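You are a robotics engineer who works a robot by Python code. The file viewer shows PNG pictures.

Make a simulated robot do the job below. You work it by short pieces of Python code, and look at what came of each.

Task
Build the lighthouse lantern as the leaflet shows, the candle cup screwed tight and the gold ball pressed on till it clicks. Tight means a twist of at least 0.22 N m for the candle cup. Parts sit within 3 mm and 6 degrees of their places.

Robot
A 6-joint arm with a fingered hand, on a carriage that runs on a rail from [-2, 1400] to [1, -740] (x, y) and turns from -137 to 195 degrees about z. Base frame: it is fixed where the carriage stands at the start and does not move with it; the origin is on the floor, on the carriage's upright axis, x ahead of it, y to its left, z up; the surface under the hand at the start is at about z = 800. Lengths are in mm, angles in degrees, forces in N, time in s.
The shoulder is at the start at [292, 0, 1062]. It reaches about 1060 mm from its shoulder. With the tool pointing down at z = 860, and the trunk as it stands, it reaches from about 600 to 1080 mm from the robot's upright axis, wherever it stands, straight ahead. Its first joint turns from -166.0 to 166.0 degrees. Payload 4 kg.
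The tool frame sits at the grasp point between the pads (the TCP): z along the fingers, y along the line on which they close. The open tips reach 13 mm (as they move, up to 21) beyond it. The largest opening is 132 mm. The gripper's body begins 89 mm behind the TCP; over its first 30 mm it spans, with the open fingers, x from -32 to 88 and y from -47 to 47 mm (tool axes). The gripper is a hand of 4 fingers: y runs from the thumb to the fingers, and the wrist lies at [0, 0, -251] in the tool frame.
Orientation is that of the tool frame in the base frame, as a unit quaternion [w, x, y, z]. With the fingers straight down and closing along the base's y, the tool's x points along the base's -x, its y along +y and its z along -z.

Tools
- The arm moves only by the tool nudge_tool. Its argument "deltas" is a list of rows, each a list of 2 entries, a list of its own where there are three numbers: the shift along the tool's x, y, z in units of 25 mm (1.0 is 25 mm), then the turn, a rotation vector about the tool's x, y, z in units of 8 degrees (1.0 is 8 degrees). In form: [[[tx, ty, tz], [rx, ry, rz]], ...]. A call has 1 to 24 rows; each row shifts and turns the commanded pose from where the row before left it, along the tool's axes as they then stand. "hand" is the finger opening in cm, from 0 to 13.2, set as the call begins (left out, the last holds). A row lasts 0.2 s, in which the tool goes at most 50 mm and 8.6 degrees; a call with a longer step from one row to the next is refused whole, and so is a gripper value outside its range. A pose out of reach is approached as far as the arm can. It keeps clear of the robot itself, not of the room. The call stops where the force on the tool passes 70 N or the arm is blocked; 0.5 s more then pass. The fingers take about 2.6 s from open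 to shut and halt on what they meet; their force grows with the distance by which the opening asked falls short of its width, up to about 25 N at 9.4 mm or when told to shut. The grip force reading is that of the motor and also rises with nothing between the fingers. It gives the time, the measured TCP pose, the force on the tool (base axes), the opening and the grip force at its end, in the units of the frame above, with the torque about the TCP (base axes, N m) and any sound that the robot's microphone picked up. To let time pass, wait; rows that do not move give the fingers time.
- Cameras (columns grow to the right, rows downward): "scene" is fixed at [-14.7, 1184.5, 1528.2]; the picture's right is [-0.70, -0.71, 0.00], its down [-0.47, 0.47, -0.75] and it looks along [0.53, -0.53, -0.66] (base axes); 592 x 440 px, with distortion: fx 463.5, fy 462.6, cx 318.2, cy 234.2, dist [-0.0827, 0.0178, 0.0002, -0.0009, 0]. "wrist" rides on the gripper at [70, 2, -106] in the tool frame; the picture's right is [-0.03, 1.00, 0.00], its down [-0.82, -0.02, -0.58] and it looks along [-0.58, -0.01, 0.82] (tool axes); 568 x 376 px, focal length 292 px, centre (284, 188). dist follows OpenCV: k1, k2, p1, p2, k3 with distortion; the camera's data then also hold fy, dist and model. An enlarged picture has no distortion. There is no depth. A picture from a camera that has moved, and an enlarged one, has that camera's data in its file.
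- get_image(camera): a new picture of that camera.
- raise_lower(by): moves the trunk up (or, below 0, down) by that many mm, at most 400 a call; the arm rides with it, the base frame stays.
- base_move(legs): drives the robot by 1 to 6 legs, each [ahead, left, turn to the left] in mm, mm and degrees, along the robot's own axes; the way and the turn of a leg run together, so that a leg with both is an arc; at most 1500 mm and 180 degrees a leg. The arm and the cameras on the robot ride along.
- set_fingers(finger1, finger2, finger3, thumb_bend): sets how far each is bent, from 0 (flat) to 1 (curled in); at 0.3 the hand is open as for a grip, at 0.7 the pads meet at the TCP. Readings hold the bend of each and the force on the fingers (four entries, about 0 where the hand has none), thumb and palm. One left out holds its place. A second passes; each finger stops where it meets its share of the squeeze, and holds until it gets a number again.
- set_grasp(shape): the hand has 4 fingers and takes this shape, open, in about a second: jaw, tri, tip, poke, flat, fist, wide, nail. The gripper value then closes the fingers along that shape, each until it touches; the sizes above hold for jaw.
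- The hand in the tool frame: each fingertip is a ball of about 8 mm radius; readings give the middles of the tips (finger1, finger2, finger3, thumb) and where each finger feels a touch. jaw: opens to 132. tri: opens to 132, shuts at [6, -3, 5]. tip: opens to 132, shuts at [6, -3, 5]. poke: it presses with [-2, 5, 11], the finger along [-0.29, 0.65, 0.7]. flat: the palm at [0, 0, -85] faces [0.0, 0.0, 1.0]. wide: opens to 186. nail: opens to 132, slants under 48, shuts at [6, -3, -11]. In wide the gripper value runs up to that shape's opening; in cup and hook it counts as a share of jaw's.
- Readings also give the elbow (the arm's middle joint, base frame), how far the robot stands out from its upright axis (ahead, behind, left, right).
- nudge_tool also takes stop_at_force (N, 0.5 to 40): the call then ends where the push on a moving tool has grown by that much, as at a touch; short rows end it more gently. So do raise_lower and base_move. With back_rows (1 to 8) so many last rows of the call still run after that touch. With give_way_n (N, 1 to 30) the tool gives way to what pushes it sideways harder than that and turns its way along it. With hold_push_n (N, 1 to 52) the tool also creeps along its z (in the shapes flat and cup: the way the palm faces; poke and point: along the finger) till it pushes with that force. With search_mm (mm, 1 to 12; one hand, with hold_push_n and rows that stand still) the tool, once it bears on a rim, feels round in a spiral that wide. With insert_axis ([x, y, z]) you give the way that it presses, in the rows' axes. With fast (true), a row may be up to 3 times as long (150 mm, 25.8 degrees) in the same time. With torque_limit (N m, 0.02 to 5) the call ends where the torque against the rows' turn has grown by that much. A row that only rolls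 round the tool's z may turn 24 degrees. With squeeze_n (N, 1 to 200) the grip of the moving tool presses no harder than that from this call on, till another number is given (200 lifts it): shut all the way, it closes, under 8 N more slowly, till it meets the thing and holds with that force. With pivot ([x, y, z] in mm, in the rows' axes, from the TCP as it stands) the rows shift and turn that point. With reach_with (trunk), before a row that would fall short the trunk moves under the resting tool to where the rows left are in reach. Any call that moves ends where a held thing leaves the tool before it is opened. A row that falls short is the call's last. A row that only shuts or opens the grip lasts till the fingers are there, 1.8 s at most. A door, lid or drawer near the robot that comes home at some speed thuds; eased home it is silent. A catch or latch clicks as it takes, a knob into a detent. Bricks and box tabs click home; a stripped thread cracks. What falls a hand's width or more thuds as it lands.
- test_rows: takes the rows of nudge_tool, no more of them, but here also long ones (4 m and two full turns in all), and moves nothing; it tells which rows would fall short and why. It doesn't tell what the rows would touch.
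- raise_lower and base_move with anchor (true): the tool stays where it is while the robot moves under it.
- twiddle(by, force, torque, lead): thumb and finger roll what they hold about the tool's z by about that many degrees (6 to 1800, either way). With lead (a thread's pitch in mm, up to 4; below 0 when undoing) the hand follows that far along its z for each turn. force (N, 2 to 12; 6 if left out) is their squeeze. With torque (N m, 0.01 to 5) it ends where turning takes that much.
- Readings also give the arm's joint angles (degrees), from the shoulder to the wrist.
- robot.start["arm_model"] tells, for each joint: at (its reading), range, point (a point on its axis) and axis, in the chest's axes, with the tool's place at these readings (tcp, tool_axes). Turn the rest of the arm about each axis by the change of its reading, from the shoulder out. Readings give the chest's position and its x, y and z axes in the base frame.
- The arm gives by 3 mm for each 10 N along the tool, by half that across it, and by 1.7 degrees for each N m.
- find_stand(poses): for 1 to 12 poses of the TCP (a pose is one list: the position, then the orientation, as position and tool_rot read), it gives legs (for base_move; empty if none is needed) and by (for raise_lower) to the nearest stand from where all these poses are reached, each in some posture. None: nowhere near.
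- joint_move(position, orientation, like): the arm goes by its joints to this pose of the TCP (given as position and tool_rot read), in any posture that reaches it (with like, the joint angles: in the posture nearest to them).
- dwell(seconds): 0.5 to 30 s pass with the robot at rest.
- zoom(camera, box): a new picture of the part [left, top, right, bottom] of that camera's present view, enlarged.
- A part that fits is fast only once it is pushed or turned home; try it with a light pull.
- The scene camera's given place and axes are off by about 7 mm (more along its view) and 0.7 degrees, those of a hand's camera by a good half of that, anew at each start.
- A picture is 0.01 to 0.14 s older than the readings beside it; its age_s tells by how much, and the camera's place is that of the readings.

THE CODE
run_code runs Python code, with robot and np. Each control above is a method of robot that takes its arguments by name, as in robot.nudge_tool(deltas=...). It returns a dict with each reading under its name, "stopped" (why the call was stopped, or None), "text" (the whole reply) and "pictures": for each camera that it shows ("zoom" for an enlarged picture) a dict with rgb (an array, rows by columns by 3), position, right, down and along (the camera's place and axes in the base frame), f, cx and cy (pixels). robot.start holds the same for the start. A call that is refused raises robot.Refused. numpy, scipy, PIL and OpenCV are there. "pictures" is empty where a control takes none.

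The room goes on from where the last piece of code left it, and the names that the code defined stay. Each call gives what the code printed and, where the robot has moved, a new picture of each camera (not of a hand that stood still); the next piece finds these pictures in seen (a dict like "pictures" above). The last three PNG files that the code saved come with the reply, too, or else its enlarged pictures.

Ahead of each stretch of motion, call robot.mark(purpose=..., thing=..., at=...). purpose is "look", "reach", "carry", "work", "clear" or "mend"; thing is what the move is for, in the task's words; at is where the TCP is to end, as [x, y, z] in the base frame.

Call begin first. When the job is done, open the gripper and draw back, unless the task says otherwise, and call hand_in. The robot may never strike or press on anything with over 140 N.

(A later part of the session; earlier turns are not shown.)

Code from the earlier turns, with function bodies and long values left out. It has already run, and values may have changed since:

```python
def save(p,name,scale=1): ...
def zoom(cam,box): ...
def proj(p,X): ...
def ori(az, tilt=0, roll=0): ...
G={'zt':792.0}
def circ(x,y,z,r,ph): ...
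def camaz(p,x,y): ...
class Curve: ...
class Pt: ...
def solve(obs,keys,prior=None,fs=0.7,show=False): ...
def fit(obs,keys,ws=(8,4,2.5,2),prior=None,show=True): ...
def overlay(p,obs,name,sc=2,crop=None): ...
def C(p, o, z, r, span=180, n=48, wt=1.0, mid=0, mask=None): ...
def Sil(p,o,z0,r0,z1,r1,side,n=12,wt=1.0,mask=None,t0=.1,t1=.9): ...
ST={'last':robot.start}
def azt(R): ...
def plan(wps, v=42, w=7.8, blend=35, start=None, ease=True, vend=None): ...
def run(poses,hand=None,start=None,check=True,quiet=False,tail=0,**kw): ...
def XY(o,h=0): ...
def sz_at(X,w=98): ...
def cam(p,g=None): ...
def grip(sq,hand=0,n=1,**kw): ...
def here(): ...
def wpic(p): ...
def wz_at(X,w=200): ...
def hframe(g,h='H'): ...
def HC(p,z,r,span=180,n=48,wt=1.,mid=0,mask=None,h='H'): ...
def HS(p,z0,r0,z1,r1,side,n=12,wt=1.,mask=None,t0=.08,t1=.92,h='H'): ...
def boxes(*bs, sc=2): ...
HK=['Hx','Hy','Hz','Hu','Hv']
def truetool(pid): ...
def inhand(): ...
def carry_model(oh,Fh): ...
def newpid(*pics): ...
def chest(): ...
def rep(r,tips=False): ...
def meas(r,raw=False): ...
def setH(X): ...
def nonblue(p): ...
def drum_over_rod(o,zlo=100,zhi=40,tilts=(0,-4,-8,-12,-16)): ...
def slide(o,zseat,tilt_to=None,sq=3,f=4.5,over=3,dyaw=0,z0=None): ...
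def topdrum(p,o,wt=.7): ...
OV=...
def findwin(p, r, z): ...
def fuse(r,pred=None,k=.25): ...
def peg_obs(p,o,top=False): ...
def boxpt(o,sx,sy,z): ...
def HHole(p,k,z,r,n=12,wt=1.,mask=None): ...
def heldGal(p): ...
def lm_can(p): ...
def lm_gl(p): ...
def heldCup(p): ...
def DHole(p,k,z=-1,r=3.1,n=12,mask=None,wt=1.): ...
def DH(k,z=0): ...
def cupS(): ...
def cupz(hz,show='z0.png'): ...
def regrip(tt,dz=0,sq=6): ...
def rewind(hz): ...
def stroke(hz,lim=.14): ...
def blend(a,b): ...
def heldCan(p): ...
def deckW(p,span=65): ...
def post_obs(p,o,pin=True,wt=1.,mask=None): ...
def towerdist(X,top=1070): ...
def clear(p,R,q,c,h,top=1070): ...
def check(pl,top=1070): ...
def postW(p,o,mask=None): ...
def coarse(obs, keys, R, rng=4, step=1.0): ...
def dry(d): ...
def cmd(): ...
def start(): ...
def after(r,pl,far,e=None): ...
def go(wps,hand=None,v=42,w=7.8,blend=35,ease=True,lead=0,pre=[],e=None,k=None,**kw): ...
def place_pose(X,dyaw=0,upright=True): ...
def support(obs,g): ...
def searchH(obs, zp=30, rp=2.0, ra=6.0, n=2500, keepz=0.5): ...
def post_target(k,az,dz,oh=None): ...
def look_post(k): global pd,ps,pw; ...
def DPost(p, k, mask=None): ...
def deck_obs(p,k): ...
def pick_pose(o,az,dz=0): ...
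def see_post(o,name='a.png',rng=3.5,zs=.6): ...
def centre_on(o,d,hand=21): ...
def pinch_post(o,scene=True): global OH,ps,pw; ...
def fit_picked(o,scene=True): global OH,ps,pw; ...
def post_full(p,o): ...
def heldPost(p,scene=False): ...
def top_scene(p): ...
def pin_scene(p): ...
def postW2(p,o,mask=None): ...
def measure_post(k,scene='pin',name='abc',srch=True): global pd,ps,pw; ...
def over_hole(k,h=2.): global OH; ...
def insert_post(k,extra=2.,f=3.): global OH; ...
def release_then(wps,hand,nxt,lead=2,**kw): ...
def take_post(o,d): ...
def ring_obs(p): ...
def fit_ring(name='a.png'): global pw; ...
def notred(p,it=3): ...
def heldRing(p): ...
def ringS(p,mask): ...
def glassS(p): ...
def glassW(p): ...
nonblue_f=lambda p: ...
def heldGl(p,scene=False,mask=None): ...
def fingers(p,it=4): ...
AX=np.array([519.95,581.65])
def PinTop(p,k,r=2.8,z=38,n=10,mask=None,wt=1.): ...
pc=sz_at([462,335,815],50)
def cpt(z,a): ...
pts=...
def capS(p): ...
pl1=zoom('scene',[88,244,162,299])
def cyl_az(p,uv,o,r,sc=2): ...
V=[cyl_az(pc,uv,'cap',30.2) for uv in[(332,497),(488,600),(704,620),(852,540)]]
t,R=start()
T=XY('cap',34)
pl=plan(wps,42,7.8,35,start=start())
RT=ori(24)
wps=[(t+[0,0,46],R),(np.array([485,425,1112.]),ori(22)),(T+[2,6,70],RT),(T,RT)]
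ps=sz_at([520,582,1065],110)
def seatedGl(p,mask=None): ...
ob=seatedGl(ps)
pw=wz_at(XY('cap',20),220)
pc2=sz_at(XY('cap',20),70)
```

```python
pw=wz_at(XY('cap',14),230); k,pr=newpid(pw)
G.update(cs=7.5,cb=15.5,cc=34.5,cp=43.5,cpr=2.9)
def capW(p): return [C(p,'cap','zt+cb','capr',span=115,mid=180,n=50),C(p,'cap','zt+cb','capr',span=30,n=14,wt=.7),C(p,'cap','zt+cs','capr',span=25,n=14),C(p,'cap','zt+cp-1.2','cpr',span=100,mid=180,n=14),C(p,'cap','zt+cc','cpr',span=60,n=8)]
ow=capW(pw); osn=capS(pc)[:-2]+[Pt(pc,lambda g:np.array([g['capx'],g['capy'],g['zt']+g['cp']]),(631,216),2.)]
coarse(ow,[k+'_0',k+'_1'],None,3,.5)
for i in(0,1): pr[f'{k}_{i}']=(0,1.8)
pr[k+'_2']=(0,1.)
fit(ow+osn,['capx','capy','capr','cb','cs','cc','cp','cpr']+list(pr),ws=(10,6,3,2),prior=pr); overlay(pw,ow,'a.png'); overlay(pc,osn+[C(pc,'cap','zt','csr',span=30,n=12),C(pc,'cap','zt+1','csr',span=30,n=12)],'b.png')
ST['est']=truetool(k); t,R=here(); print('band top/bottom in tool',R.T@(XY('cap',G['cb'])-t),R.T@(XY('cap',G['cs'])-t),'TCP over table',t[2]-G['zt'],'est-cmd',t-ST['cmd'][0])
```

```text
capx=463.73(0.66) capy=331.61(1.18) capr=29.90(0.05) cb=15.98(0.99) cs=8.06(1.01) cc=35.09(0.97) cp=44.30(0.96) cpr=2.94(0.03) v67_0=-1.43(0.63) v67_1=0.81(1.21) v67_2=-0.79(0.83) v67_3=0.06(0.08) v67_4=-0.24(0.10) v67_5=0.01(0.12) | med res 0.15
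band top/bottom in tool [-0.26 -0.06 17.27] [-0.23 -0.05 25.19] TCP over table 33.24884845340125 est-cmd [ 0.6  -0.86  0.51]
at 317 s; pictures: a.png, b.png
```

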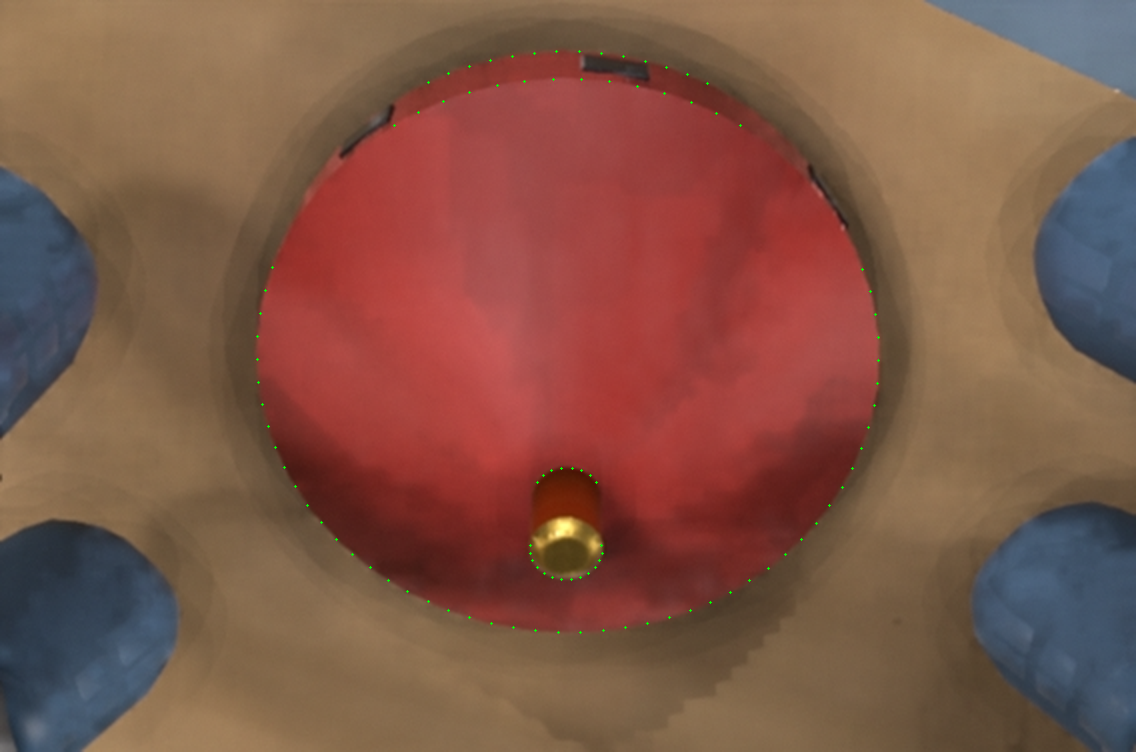

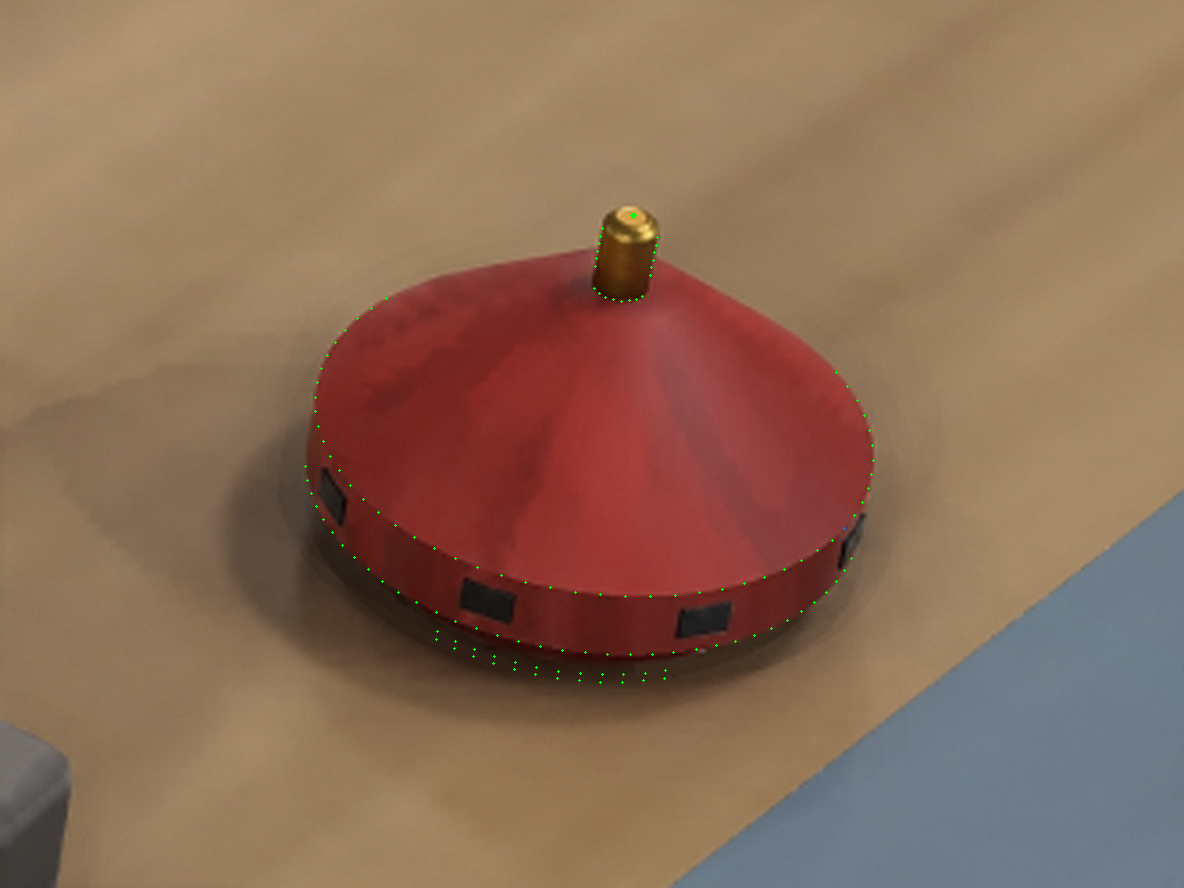

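```python
t,R=start(); r=go([(np.r_[XY('cap',0)[:2],t[2]-14.6],R)],hand=64,v=5,ease=True)
r=grip(8); ST['cmd']=cmd()
G.update(cB=G['cb']-G['cs'],cC=G['cc']-G['cs'],cP=G['cp']-G['cs']); print(G['cB'],G['cC'],G['cP'])
# held cap: origin at the underside of the rim band
def heldCap(p,scene=False,mask=None):
    m=mask or fingers(p)
    if scene: return [HC(p,'cB',29.9,span=120,n=50,mask=m),HC(p,0,29.9,span=80,n=36,mask=m),HC(p,'cC',2.94,span=60,n=8,mask=m),HC(p,G['cP']-1.2,2.94,span=50,mid=180,n=6,mask=m)]+[HS(p,'cC',2.94,'cP',2.94,s,n=6,t0=.2,t1=.75,mask=m) for s in(-1,1)]
    return [HC(p,'cB',29.9,span=115,mid=180,n=50,mask=m),HC(p,'cB',29.9,span=30,n=14,wt=.7,mask=m),HC(p,0,29.9,span=25,n=14,mask=m),HC(p,G['cP']-1.2,2.94,span=100,mid=180,n=14),HC(p,'cC',2.94,span=60,n=8)]
setH(XY('cap',G['cs'])); pw=wz_at(XY('cap',18),260); ob=heldCap(pw); fit(ob,HK,ws=(8,4,2)); overlay(pw,ob,'a.png'); OH=inhand(); print(OH[0],OH[1][:,2]); save(sz_at(XY('cap',20),70),'b.png',1)
```

```text
t 318.7 p [463.2 333.7 816.7] ori [24.01  0.11 -0.02] F [0.9, -0.1, 0.3] T [-0.01, 0.02, -0.01] w 64.3 ff [0.0, 0.1, 0.1, 0.1, 0.0, 0.0] q [ 105.3   31.9  123.1    0.2   24.8 -140.3] []
  est [463.73 331.61 817.48] [23.98  0.02  0.01] reading-cmd [ 0.52  0.92 -0.43]
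t 320.1 p [463.2 333.6 817. ] ori [24.01  0.11 -0.02] F [-0.3, -1.1, -0.2] T [0.02, 0.01, 0.02] w 45.1 ff [6.1, 5.4, 5.4, 0.1, 6.0, 0.1] q [ 105.3   31.9  123.1    0.2   24.9 -140.3] ['mean force: [0.25, -0.18, 0.0]']
  tips [[17.8, 31.5, 5.0], [-17.8, 31.1, 5.4], [-18.1, -30.5, 4.5], [17.9, -30.5, 5.1]] touch [[15.6, 25.9, 5.4], [-16.0, 26.6, 5.5], [-15.8, -24.3, 5.0], [16.0, -25.4, 5.8]]
7.923938564791747 27.033863391886506 36.23687837131222
Hx=464.25(0.05) Hy=332.55(0.04) Hz=805.79(0.08) Hu=0.29(0.08) Hv=-0.02(0.09) | med res 0.16
[-0.85  0.65 11.69] [-0. -0. -1.]
at 320 s; pictures: scene, wrist, a.png, b.png
```

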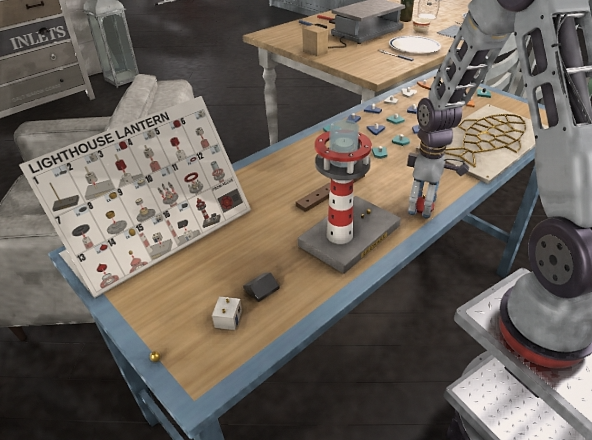

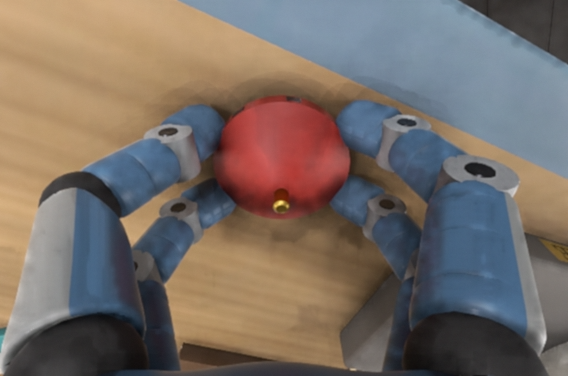

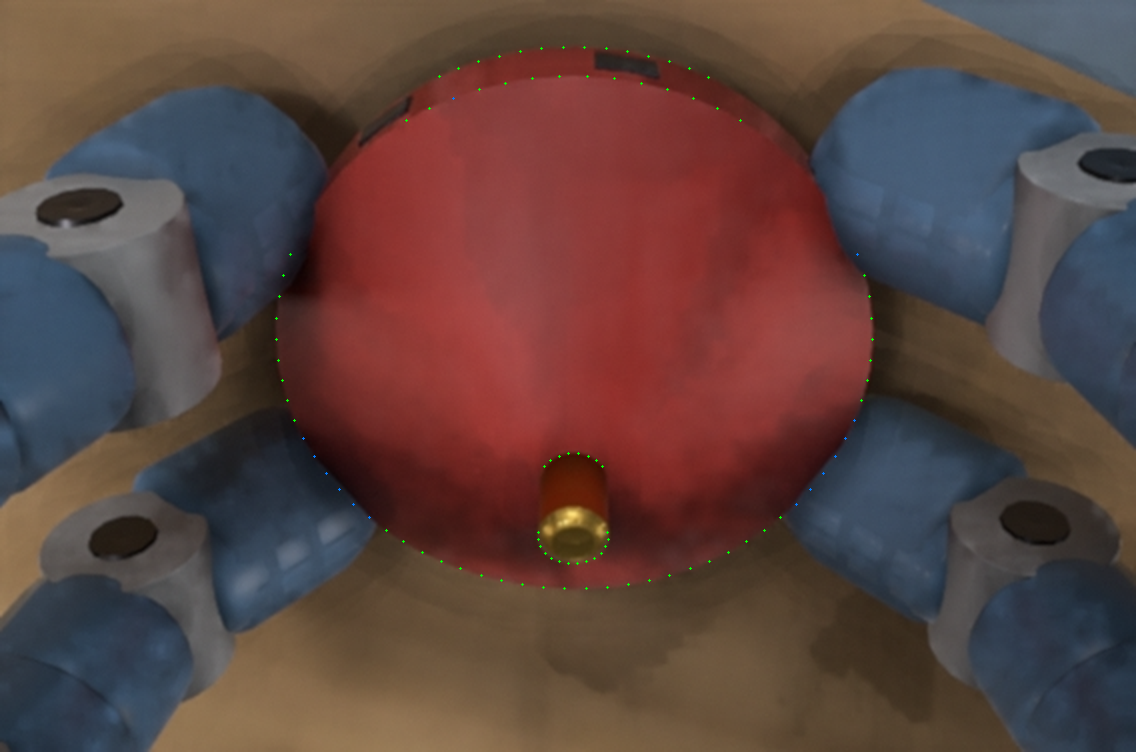

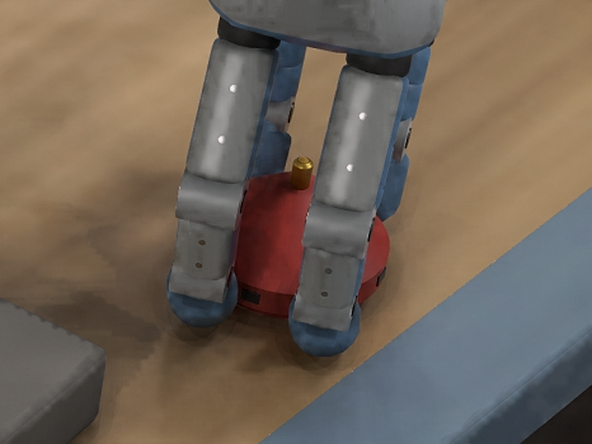

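```python
G['capx'],G['capy']=G['Hx'],G['Hy']; va=cyl_az(pw,(627,64),'cap',30.2); print(va,va[1]%45)
dy=3.87-va[1]%45; GT=G['Dz']+74.9; GC=np.array([G['Gx'],G['Gy']])*.5+AX*.5
t,R=start(); T,RT=place_pose(np.r_[GC,GT+12],dy)
wps=[(t+[0,3,70],R),(np.array([495,470,1142.]),RT),(T+[0,0,16],RT),(T,RT)]
pl=plan(wps,42,7.8,35,start=start()); cl=check(pl,1105); print(T,azt(RT),[p.round(0) for p,_ in pl])
assert all(p[2]-20>1110 for p,_ in pl if 5<np.hypot(p[0]-520,p[1]-582)<90)
robot.mark(purpose='carry',thing='cap',at=list(T-[0,0,12]))
r=go(wps,e=np.array([1.2,-1.4,.6])); print(r['fingertips'],r['touch'])
carry_model(*OH); pw=wpic(zoom('wrist',[100,0,470,245])); save(pw,'a.png',2); ps=sz_at([520,582,1100],98); save(ps,'c.png',2)
```

```text
(np.float64(0.6359761012965041), np.float64(193.75), np.float64(11.5)) 13.75
end [ 73.   8. 102.  -0.  70. -98.   0.] min|J6| 28.0 J5 -0.0 0.0 J7 -140.0 -98.0 max step [5. 5. 4. 0. 5. 5.] err 0.0 rows 14
   clearance forearm,wrist,hand [154. 115.  38.] at rows [0 4 7]
[ 519.37  580.46 1127.75] [14.1   0.28 -0.15] [array([464., 332., 837.]), array([464., 336., 875.]), array([467., 348., 911.]), array([471., 366., 946.]), array([475., 384., 980.]), array([ 479.,  402., 1014.]), array([ 483.,  420., 1048.]), array([ 488.,  438., 1083.]), array([ 492.,  457., 1117.]), array([ 498.,  482., 1138.]), array([ 506.,  518., 1143.]), array([ 514.,  556., 1143.]), array([ 519.,  579., 1140.]), array([ 519.,  580., 1128.])]
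t 323.3 p [ 518.6  582.1 1127.8] ori [13.89  0.41 -0.4 ] F [0.0, -0.5, -0.6] T [-0.01, 0.0, 0.02] w 45.3 ff [7.0, 6.7, 6.7, 0.0, 6.8, 0.0] q [ 72.9   7.8 101.8  -0.2  70.  -97.6] []
  est [ 519.34  580.46 1127.99] [14.09  0.25 -0.14] reading-cmd [0.46 0.24 0.41]
[[17.8, 31.5, 5.0], [-17.8, 31.1, 5.4], [-18.2, -29.2, 4.8], [18.5, -29.9, 5.6]] [[17.3, 25.8, 5.0], [-16.4, 25.4, 5.2], [-16.1, -23.7, 5.4], [15.3, -25.4, 5.0]]
at 323 s; pictures: scene, wrist, a.png, c.png
```

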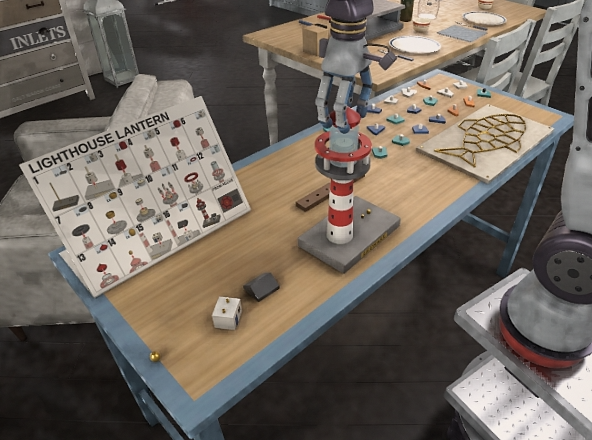

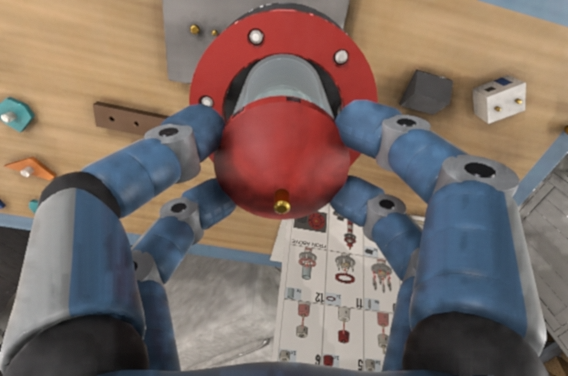

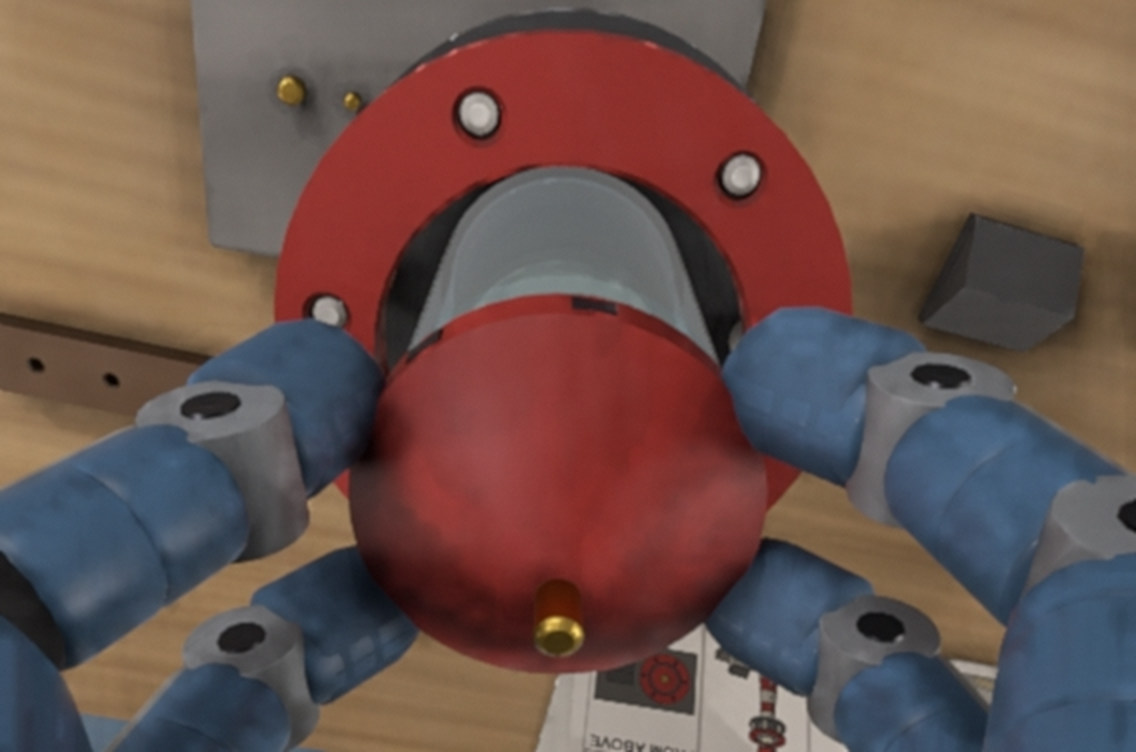

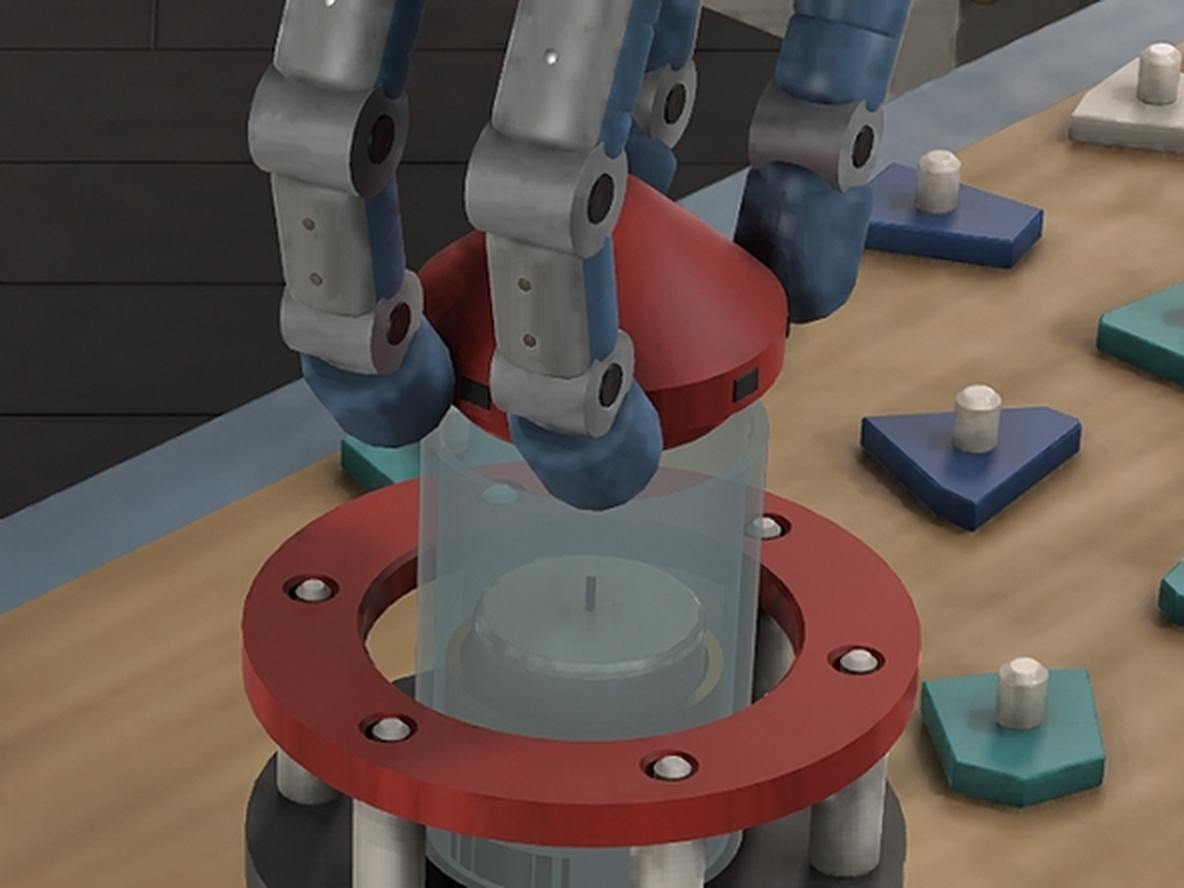

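```python
k,pr=newpid(pw); fm=fingers(pw); nr=notred(pw)
for i in range(3): pr[f'{k}_{i}']=(0,3)
pr.update(Rx=(520.4,.4),Ry=(581.9,.4))
od=[C(pw,'R','Rz+7.5',56,n=30,span=25,mid=s*52,mask=fm) for s in(-1,1)]+[C(pw,'D','Dz-10',56,n=14,span=18)]+[PinTop(pw,j,n=14) for j in(1,2)]
fit(od,list(pr),ws=(8,4,2),prior=pr)
e0=ST['est']; ST['est']=truetool(k); carry_model(*OH); ST['est']=e0
og=[Sil(pw,'G','Dz',28,'Dz+glh',28,s,n=12,t0=.1,t1=.75,mask=nr) for s in(-1,1)]+[C(pw,'G','Dz',28,span=20,mid=s*48,n=8,mask=nr) for s in(-1,1)]+[Sil(ps,'G','Dz+40',28,'Dz+glh',28,s,n=12,t1=.8) for s in(-1,1)]
mS=boxes((240,0,462,452),(462,0,640,380),(488,340,668,515),(735,0,910,325))
ow=heldCap(pw); osn=heldCap(ps,True,mS)[:2]
ks=HK+list(pr)+['Gx','Gy']
fit(od+ow+og,ks,ws=(5,3,2),prior=pr); print('wrist only',hframe(G)[0]-[G['Gx'],G['Gy'],GT])
fit(od+ow+og+osn,ks,ws=(5,3,2),prior=pr); print('both',hframe(G)[0]-[G['Gx'],G['Gy'],GT])
overlay(pw,od+ow+og,'a.png'); overlay(ps,osn+og+[C(ps,'G','Dz+glh',28,n=40),HC(ps,-6,24.3,span=60,n=20)],'b.png')
```

```text
v68_0=0.27(0.35) v68_1=-0.36(0.40) v68_2=1.03(0.28) v68_3=-0.05(0.13) v68_4=0.01(0.10) v68_5=0.00(0.11) Rx=520.61(0.11) Ry=581.69(0.14) | med res 0.30
Hx=520.67(0.17) Hy=581.16(0.17) Hz=1117.05(0.31) Hu=-0.35(0.20) Hv=0.39(0.19) v68_0=0.42(0.33) v68_1=-0.15(0.37) v68_2=0.99(0.28) v68_3=-0.09(0.11) v68_4=0.03(0.09) v68_5=0.08(0.12) Rx=520.69(0.11) Ry=581.86(0.12) Gx=519.72(0.10) Gy=581.38(0.11) | med res 0.28
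wrist only [ 0.95 -0.22 12.98]
Hx=520.62(0.14) Hy=581.17(0.15) Hz=1116.86(0.17) Hu=-0.23(0.17) Hv=0.47(0.18) v68_0=0.38(0.27) v68_1=-0.09(0.33) v68_2=0.74(0.15) v68_3=-0.10(0.10) v68_4=0.02(0.08) v68_5=0.07(0.12) Rx=520.71(0.10) Ry=581.88(0.11) Gx=519.71(0.10) Gy=581.39(0.11) | med res 0.27
both [ 0.91 -0.22 12.8 ]
at 323 s; pictures: a.png, b.png
```

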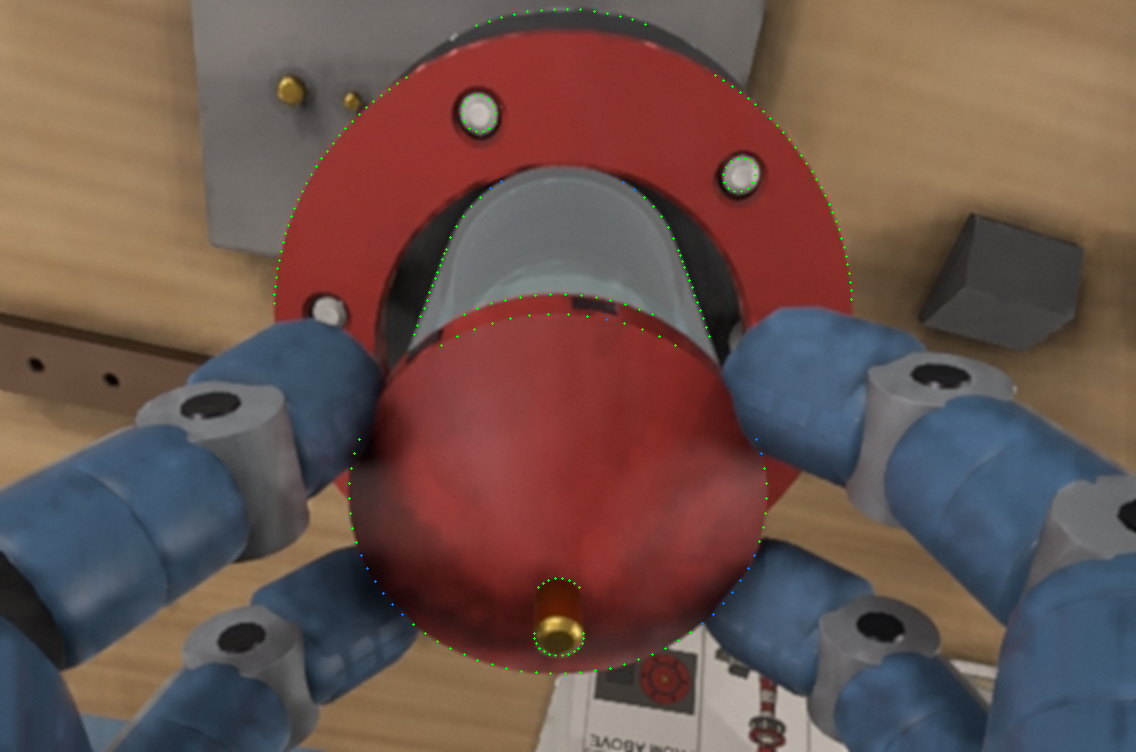

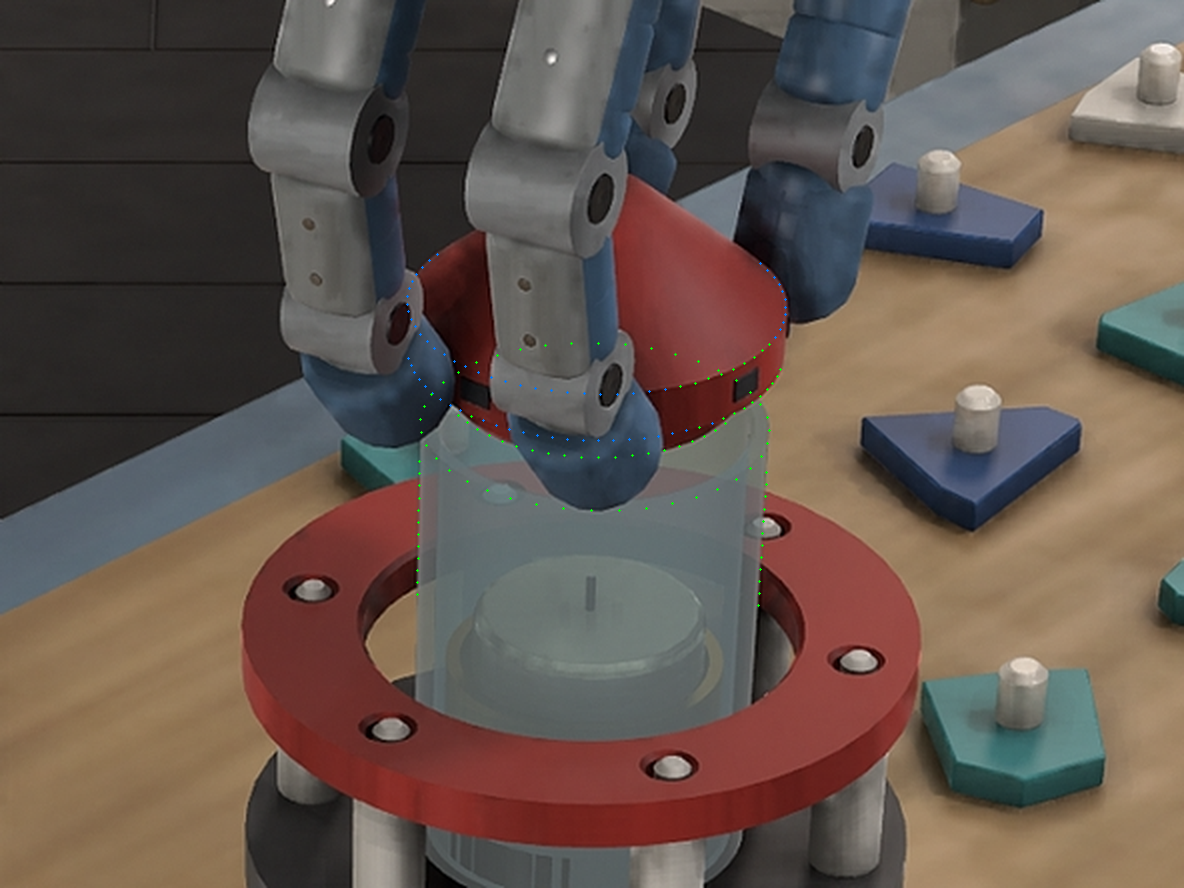

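```python
ST['est']=truetool(k); OH=inhand(); t,R=start(); GC=np.array([519.85,581.3])
pl=[place_pose(np.r_[GC,GT+z]) for z in(10,7.5,5,2.5,.3,-1.8)]
e=t-ST['cmd'][0]; r=run(pl,start=(t,R),stop_at_force=3.); after(r,pl,False,e); carry_model(*OH); print('est',ST['est'][0],'cap over glass top',hframe(G)[0]-np.r_[GC,GT])
ps=sz_at([520,582,1100],98); osn=heldCap(ps,True,mS)[:2]; overlay(ps,osn,'c.png')
pb=sz_at([540,1051,810],30); save(pb,'a.png',1); save(OV['ballW'],'b.png',1)
```

```text
t 325.2 p [ 518.4  582.4 1115.6] ori [14.01  0.14  0.21] F [1.0, 0.1, 0.9] T [0.02, -0.01, -0.01] w 45.3 ff [7.1, 7.1, 7.0, 0.1, 6.9, 0.0] q [ 73.2   8.3 103.1   0.2  68.5 -98.1] ["stopped in row 6: the force on the tool changed by as much as was asked; the commanded pose now lies on the row's line, as far along as the tool got"]
est [ 518.93  580.23 1116.49] cap over glass top [-0.01 -0.05  0.61]
at 325 s; pictures: scene, wrist, c.png, a.png, b.png
```

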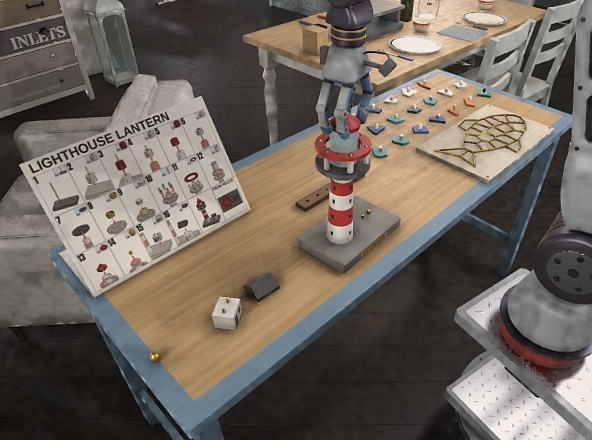

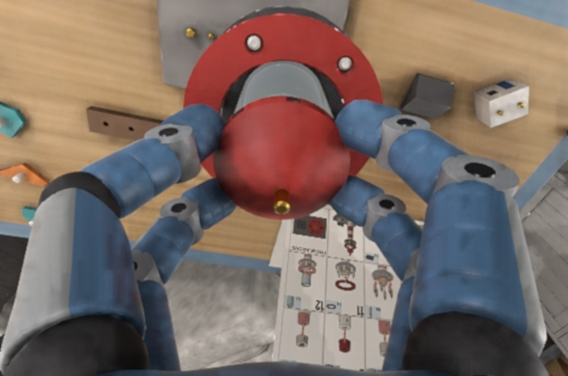

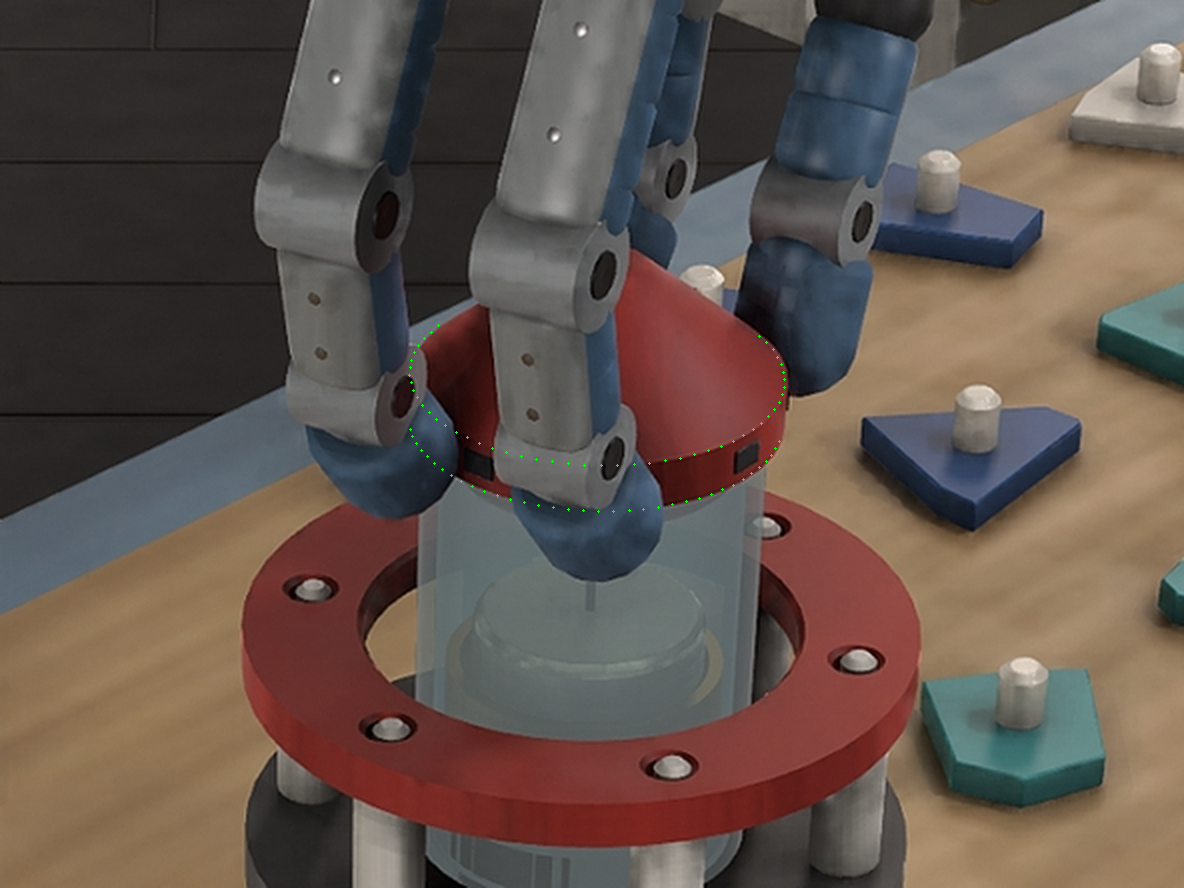

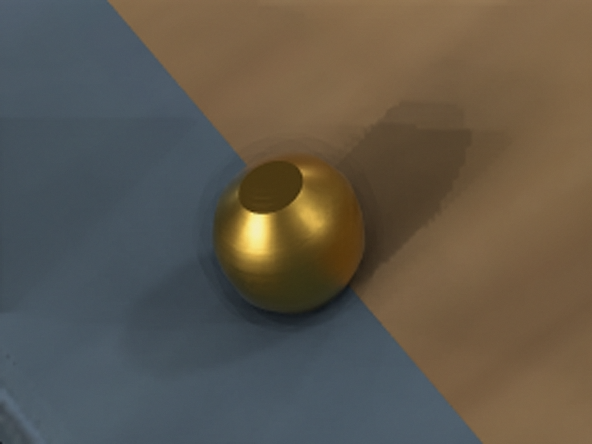

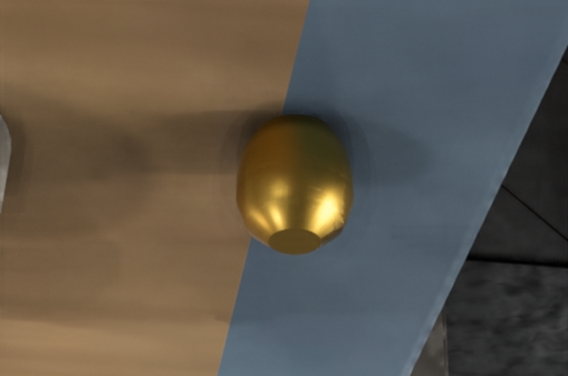

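```python
def Ell(p,fr,t0,t1,n=24,wt=1.,mask=None):
    # outline of the ball (an ellipsoid), t=0 toward its top
    def fn(g,c,t):
        o,F=fr(g); S=np.array([g['bR'],g['bR'],g['bC']]); c0=o+F[:,2]*g['bz']; q=(F.T@(c['position']-c0))/S; D=np.linalg.norm(q); u=q/D
        e1=np.array([0,0,1.])-u*u[2]; e1/=np.linalg.norm(e1); e2=np.cross(u,e1); a=np.radians(t)[:,None]
        X=u/D+np.sqrt(1-1/D**2)*(np.cos(a)*e1+np.sin(a)*e2); return c0+(X*S)@F.T
    return Curve(p,fn,np.linspace(t0,t1,n),wt,mask)
frT=lambda g:(np.array([g['bax'],g['bay'],g['zt']]),np.eye(3))
G.update(bax=540.,bay=1051.,bR=10.,bC=13.,bz=10.,bH=21.5,brt=4.2)
solve([Pt(pb,lambda g:np.array([g['bax'],g['bay'],g['zt']+g['bH']]),(271,187),1.,1),Pt(pb,lambda g:np.array([g['bax'],g['bay'],g['zt']+g['bz']]),(290,234),1.,1)],['bax','bay','bH'],show=True)
pbw=OV['ballW']; k,pr=newpid(pbw)
for i in range(3): pr[f'{k}_{i}']=(0,2.5)
solve([Pt(pbw,lambda g:np.array([g['bax'],g['bay'],g['zt']+g['bH']]),(294,241),1.,1)],list(pr),prior=pr,show=True)
obs=[Ell(pb,frT,0,355,60),C(pb,'ba','zt+bH','brt',n=20),Ell(pbw,frT,35,150,20),Ell(pbw,frT,-35,-150,20),C(pbw,'ba','zt+bH','brt',n=20)]
G['brb']=6.; obs+=[C(pbw,'ba','zt','brb',span=35,n=8)]
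fit(obs,['bax','bay','bR','bC','bz','bH','brt','brb']+list(pr),ws=(10,6,3,2),prior=pr); overlay(pb,obs,'a.png'); overlay(pbw,obs,'b.png')
```

```text
bax=539.79(0.11) bay=1052.40(0.06) bH=20.38(0.20) | med res 0.01
v69_0=0.32(1.60) v69_1=0.83(0.56) v69_2=0.78(1.03) v69_3=0.01(0.12) v69_4=-0.02(0.12) v69_5=0.01(0.12) | med res 0.08
bax=540.97(0.47) bay=1052.17(0.11) bR=9.02(0.02) bC=11.75(0.07) bz=8.70(0.61) bH=18.84(0.60) brt=3.96(0.02) brb=6.43(0.84) v69_0=-1.60(0.69) v69_1=0.13(0.52) v69_2=0.90(0.71) v69_3=-0.00(0.11) v69_4=-0.02(0.12) v69_5=0.01(0.12) | med res 0.26
at 325 s; pictures: a.png, b.png
```

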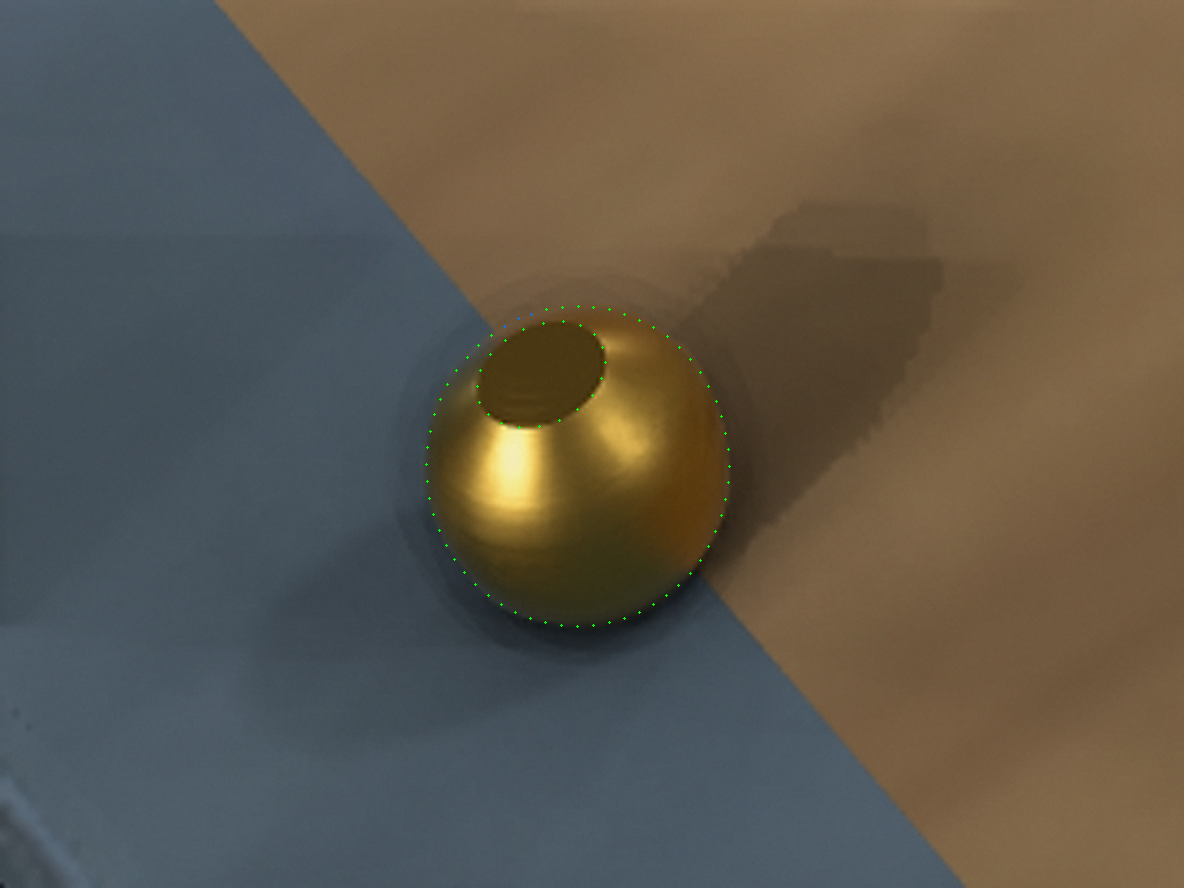

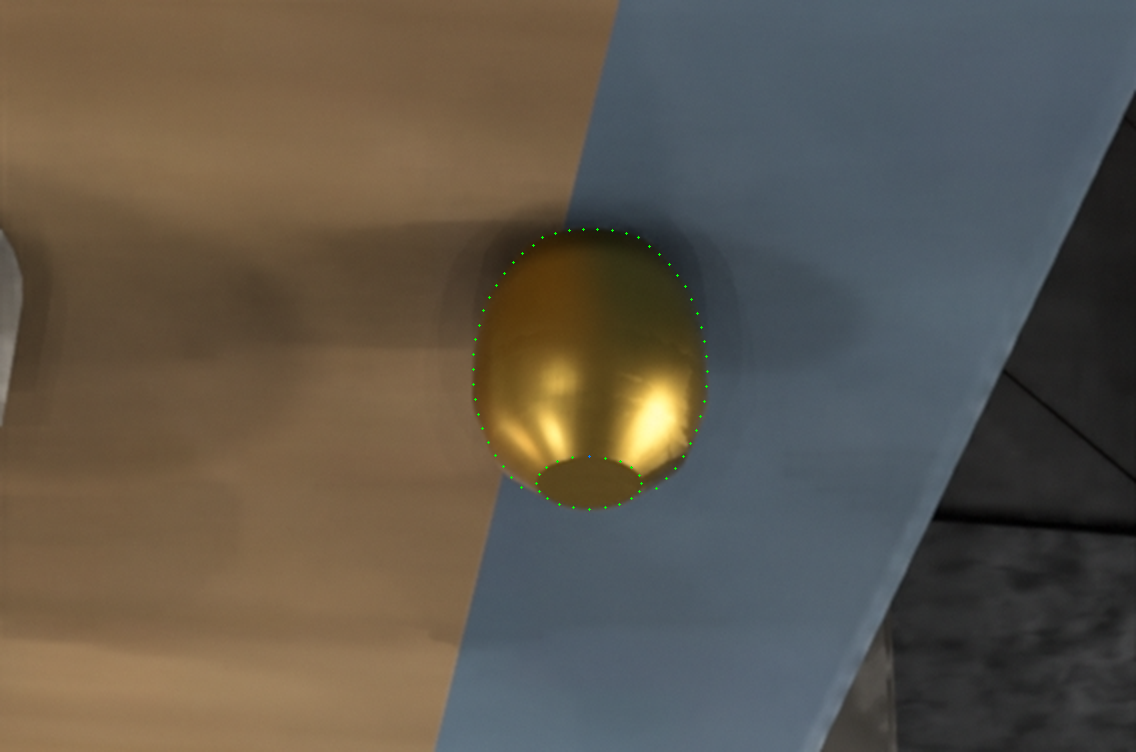

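```python
G.update(bz=9.8,bH=19.9); fit(obs,['bax','bay','bR','bC','brt','brb']+list(pr),ws=(4,2),prior=pr)
PB=np.array([17.7,.5,6.6])
t,R=start(); RT=ori(-49); T=XY('ba',G['bz']+.6+7)-RT@PB
wps=[(t+[0,0,62],R),(np.array([530,760,1150.]),ori(-12)),(T+[0,-12,70],RT),(T,RT)]
pl=plan(wps,42,7.8,35,start=start()); cl=check(pl,1141); print(T,[p.round(0) for p,_ in pl])
```

```text
bax=540.22(0.02) bay=1052.32(0.02) bR=8.98(0.02) bC=11.84(0.07) brt=3.94(0.02) brb=5.14(0.10) v69_0=-2.39(0.61) v69_1=0.26(0.50) v69_2=2.03(0.50) v69_3=-0.01(0.11) v69_4=-0.00(0.12) v69_5=0.01(0.12) | med res 0.28
end [34. 57. 67.  0. 56.  5.  0.] min|J6| 56.0 J5 -0.0 0.0 J7 -98.0 5.0 max step [ 5.  5.  4.  0.  5. 11.] err 0.0 rows 18
   clearance forearm,wrist,hand [203. 104.  38.] at rows [0 0 0]
[ 551.45 1038.64  822.83] [array([ 519.,  580., 1137.]), array([ 519.,  588., 1170.]), array([ 521.,  621., 1172.]), array([ 524.,  662., 1165.]), array([ 526.,  703., 1159.]), array([ 529.,  743., 1151.]), array([ 531.,  778., 1132.]), array([ 534.,  808., 1104.]), array([ 536.,  838., 1075.]), array([ 539.,  868., 1046.]), array([ 541.,  897., 1018.]), array([543., 927., 989.]), array([546., 957., 960.]), array([548., 987., 931.]), array([ 550., 1015.,  902.]), array([ 551., 1031.,  866.]), array([ 551., 1036.,  837.]), array([ 551., 1039.,  823.])]
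at 325 s; pictures: none, as the robot has not moved
```

```python
wps=[(t+[0,0,72],R),(np.array([530,760,1165.]),ori(-12)),(T+[0,-12,70],RT),(T,RT)]
robot.mark(purpose='clear',thing='cap',at=list(wps[0][0]))
r=rep(robot.set_grasp(shape='tip'),True); ST['cmd']=cmd()
robot.mark(purpose='reach',thing='gold ball',at=list(T-[0,0,7]))
r=go(wps,hand=38,e=np.array([1.3,-1.,1.]))
ps=sz_at([520,582,1115],70); setH(np.r_[GC,GT]); osn=heldCap(ps,True,lambda uv:np.ones(len(uv),bool)); fit(osn,HK,ws=(6,3,2),prior={'Hz':(GT,.3)}); overlay(ps,osn,'c.png'); CAP=hframe(G); PCAP=ps
def ballW(p,fr=frT,mask=None): return [Ell(p,fr,30,330,50,mask=mask)]
def see_ball(name='a.png'):
    pw=wz_at(XY('ba',10),130); ob=ballW(pw)+[C(pw,'ba','zt+bH','brt',n=20)]; k,pr=newpid(pw)
    coarse(ob,[k+'_0',k+'_1'],None,4,.5)
    for i in(0,1): pr[f'{k}_{i}']=(0,4)
    pr[k+'_2']=(0,1.2)
    fit(ob,list(pr),ws=(6,3,2),prior=pr); ST['est']=truetool(k); t,R=here(); d=R.T@(XY('ba',G['bz'])-t)-PB; print('ball from pinch',d,'est-cmd',t-ST['cmd'][0]); overlay(pw,ob,name); return d
d=see_ball(); save(sz_at(XY('ba',20),70),'b.png',1)
```

```text
t 326.1 p [ 518.3  582.3 1115.3] ori [14.01  0.14  0.21] F [-0.5, 0.3, 0.4] T [-0.01, -0.01, 0.0] w 124.3 ff [0.0, 0.1, 0.0, 0.0, 0.0, 0.0] q [ 73.2   8.3 103.2   0.2  68.4 -98.1] []
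  tips [[17.9, 72.5, 6.1], [-17.6, 72.2, 5.7], [-18.9, -72.5, 7.1], [19.5, -72.1, 5.9]] touch None
t 330.5 p [ 550.1 1040.2  821.8] ori [-49.18   0.16   0.2 ] F [0.3, 0.2, 0.7] T [-0.01, -0.01, 0.02] w 38.9 ff [0.0, 0.1, 0.0, 0.0, 0.0, 0.0] q [33.4 56.7 67.8 -0.2 55.3  5. ] []
  est [ 551.21 1038.84  822.07] [-49.03  -0.01  -0.  ] reading-cmd [0.19 0.36 0.73]
Hx=518.22(0.36) Hy=585.67(0.66) Hz=1104.06(0.21) Hu=0.24(0.27) Hv=-5.48(0.79) | med res 0.57
v70_0=0.21(0.25) v70_1=0.72(0.25) v70_2=-0.48(0.18) v70_3=0.01(0.11) v70_4=-0.00(0.11) v70_5=0.00(0.12) | med res 0.58
ball from pinch [-0.73 -0.61  6.35] est-cmd [ 1.52 -0.26  0.51]
at 330 s; pictures: scene, wrist, c.png, a.png, b.png
```

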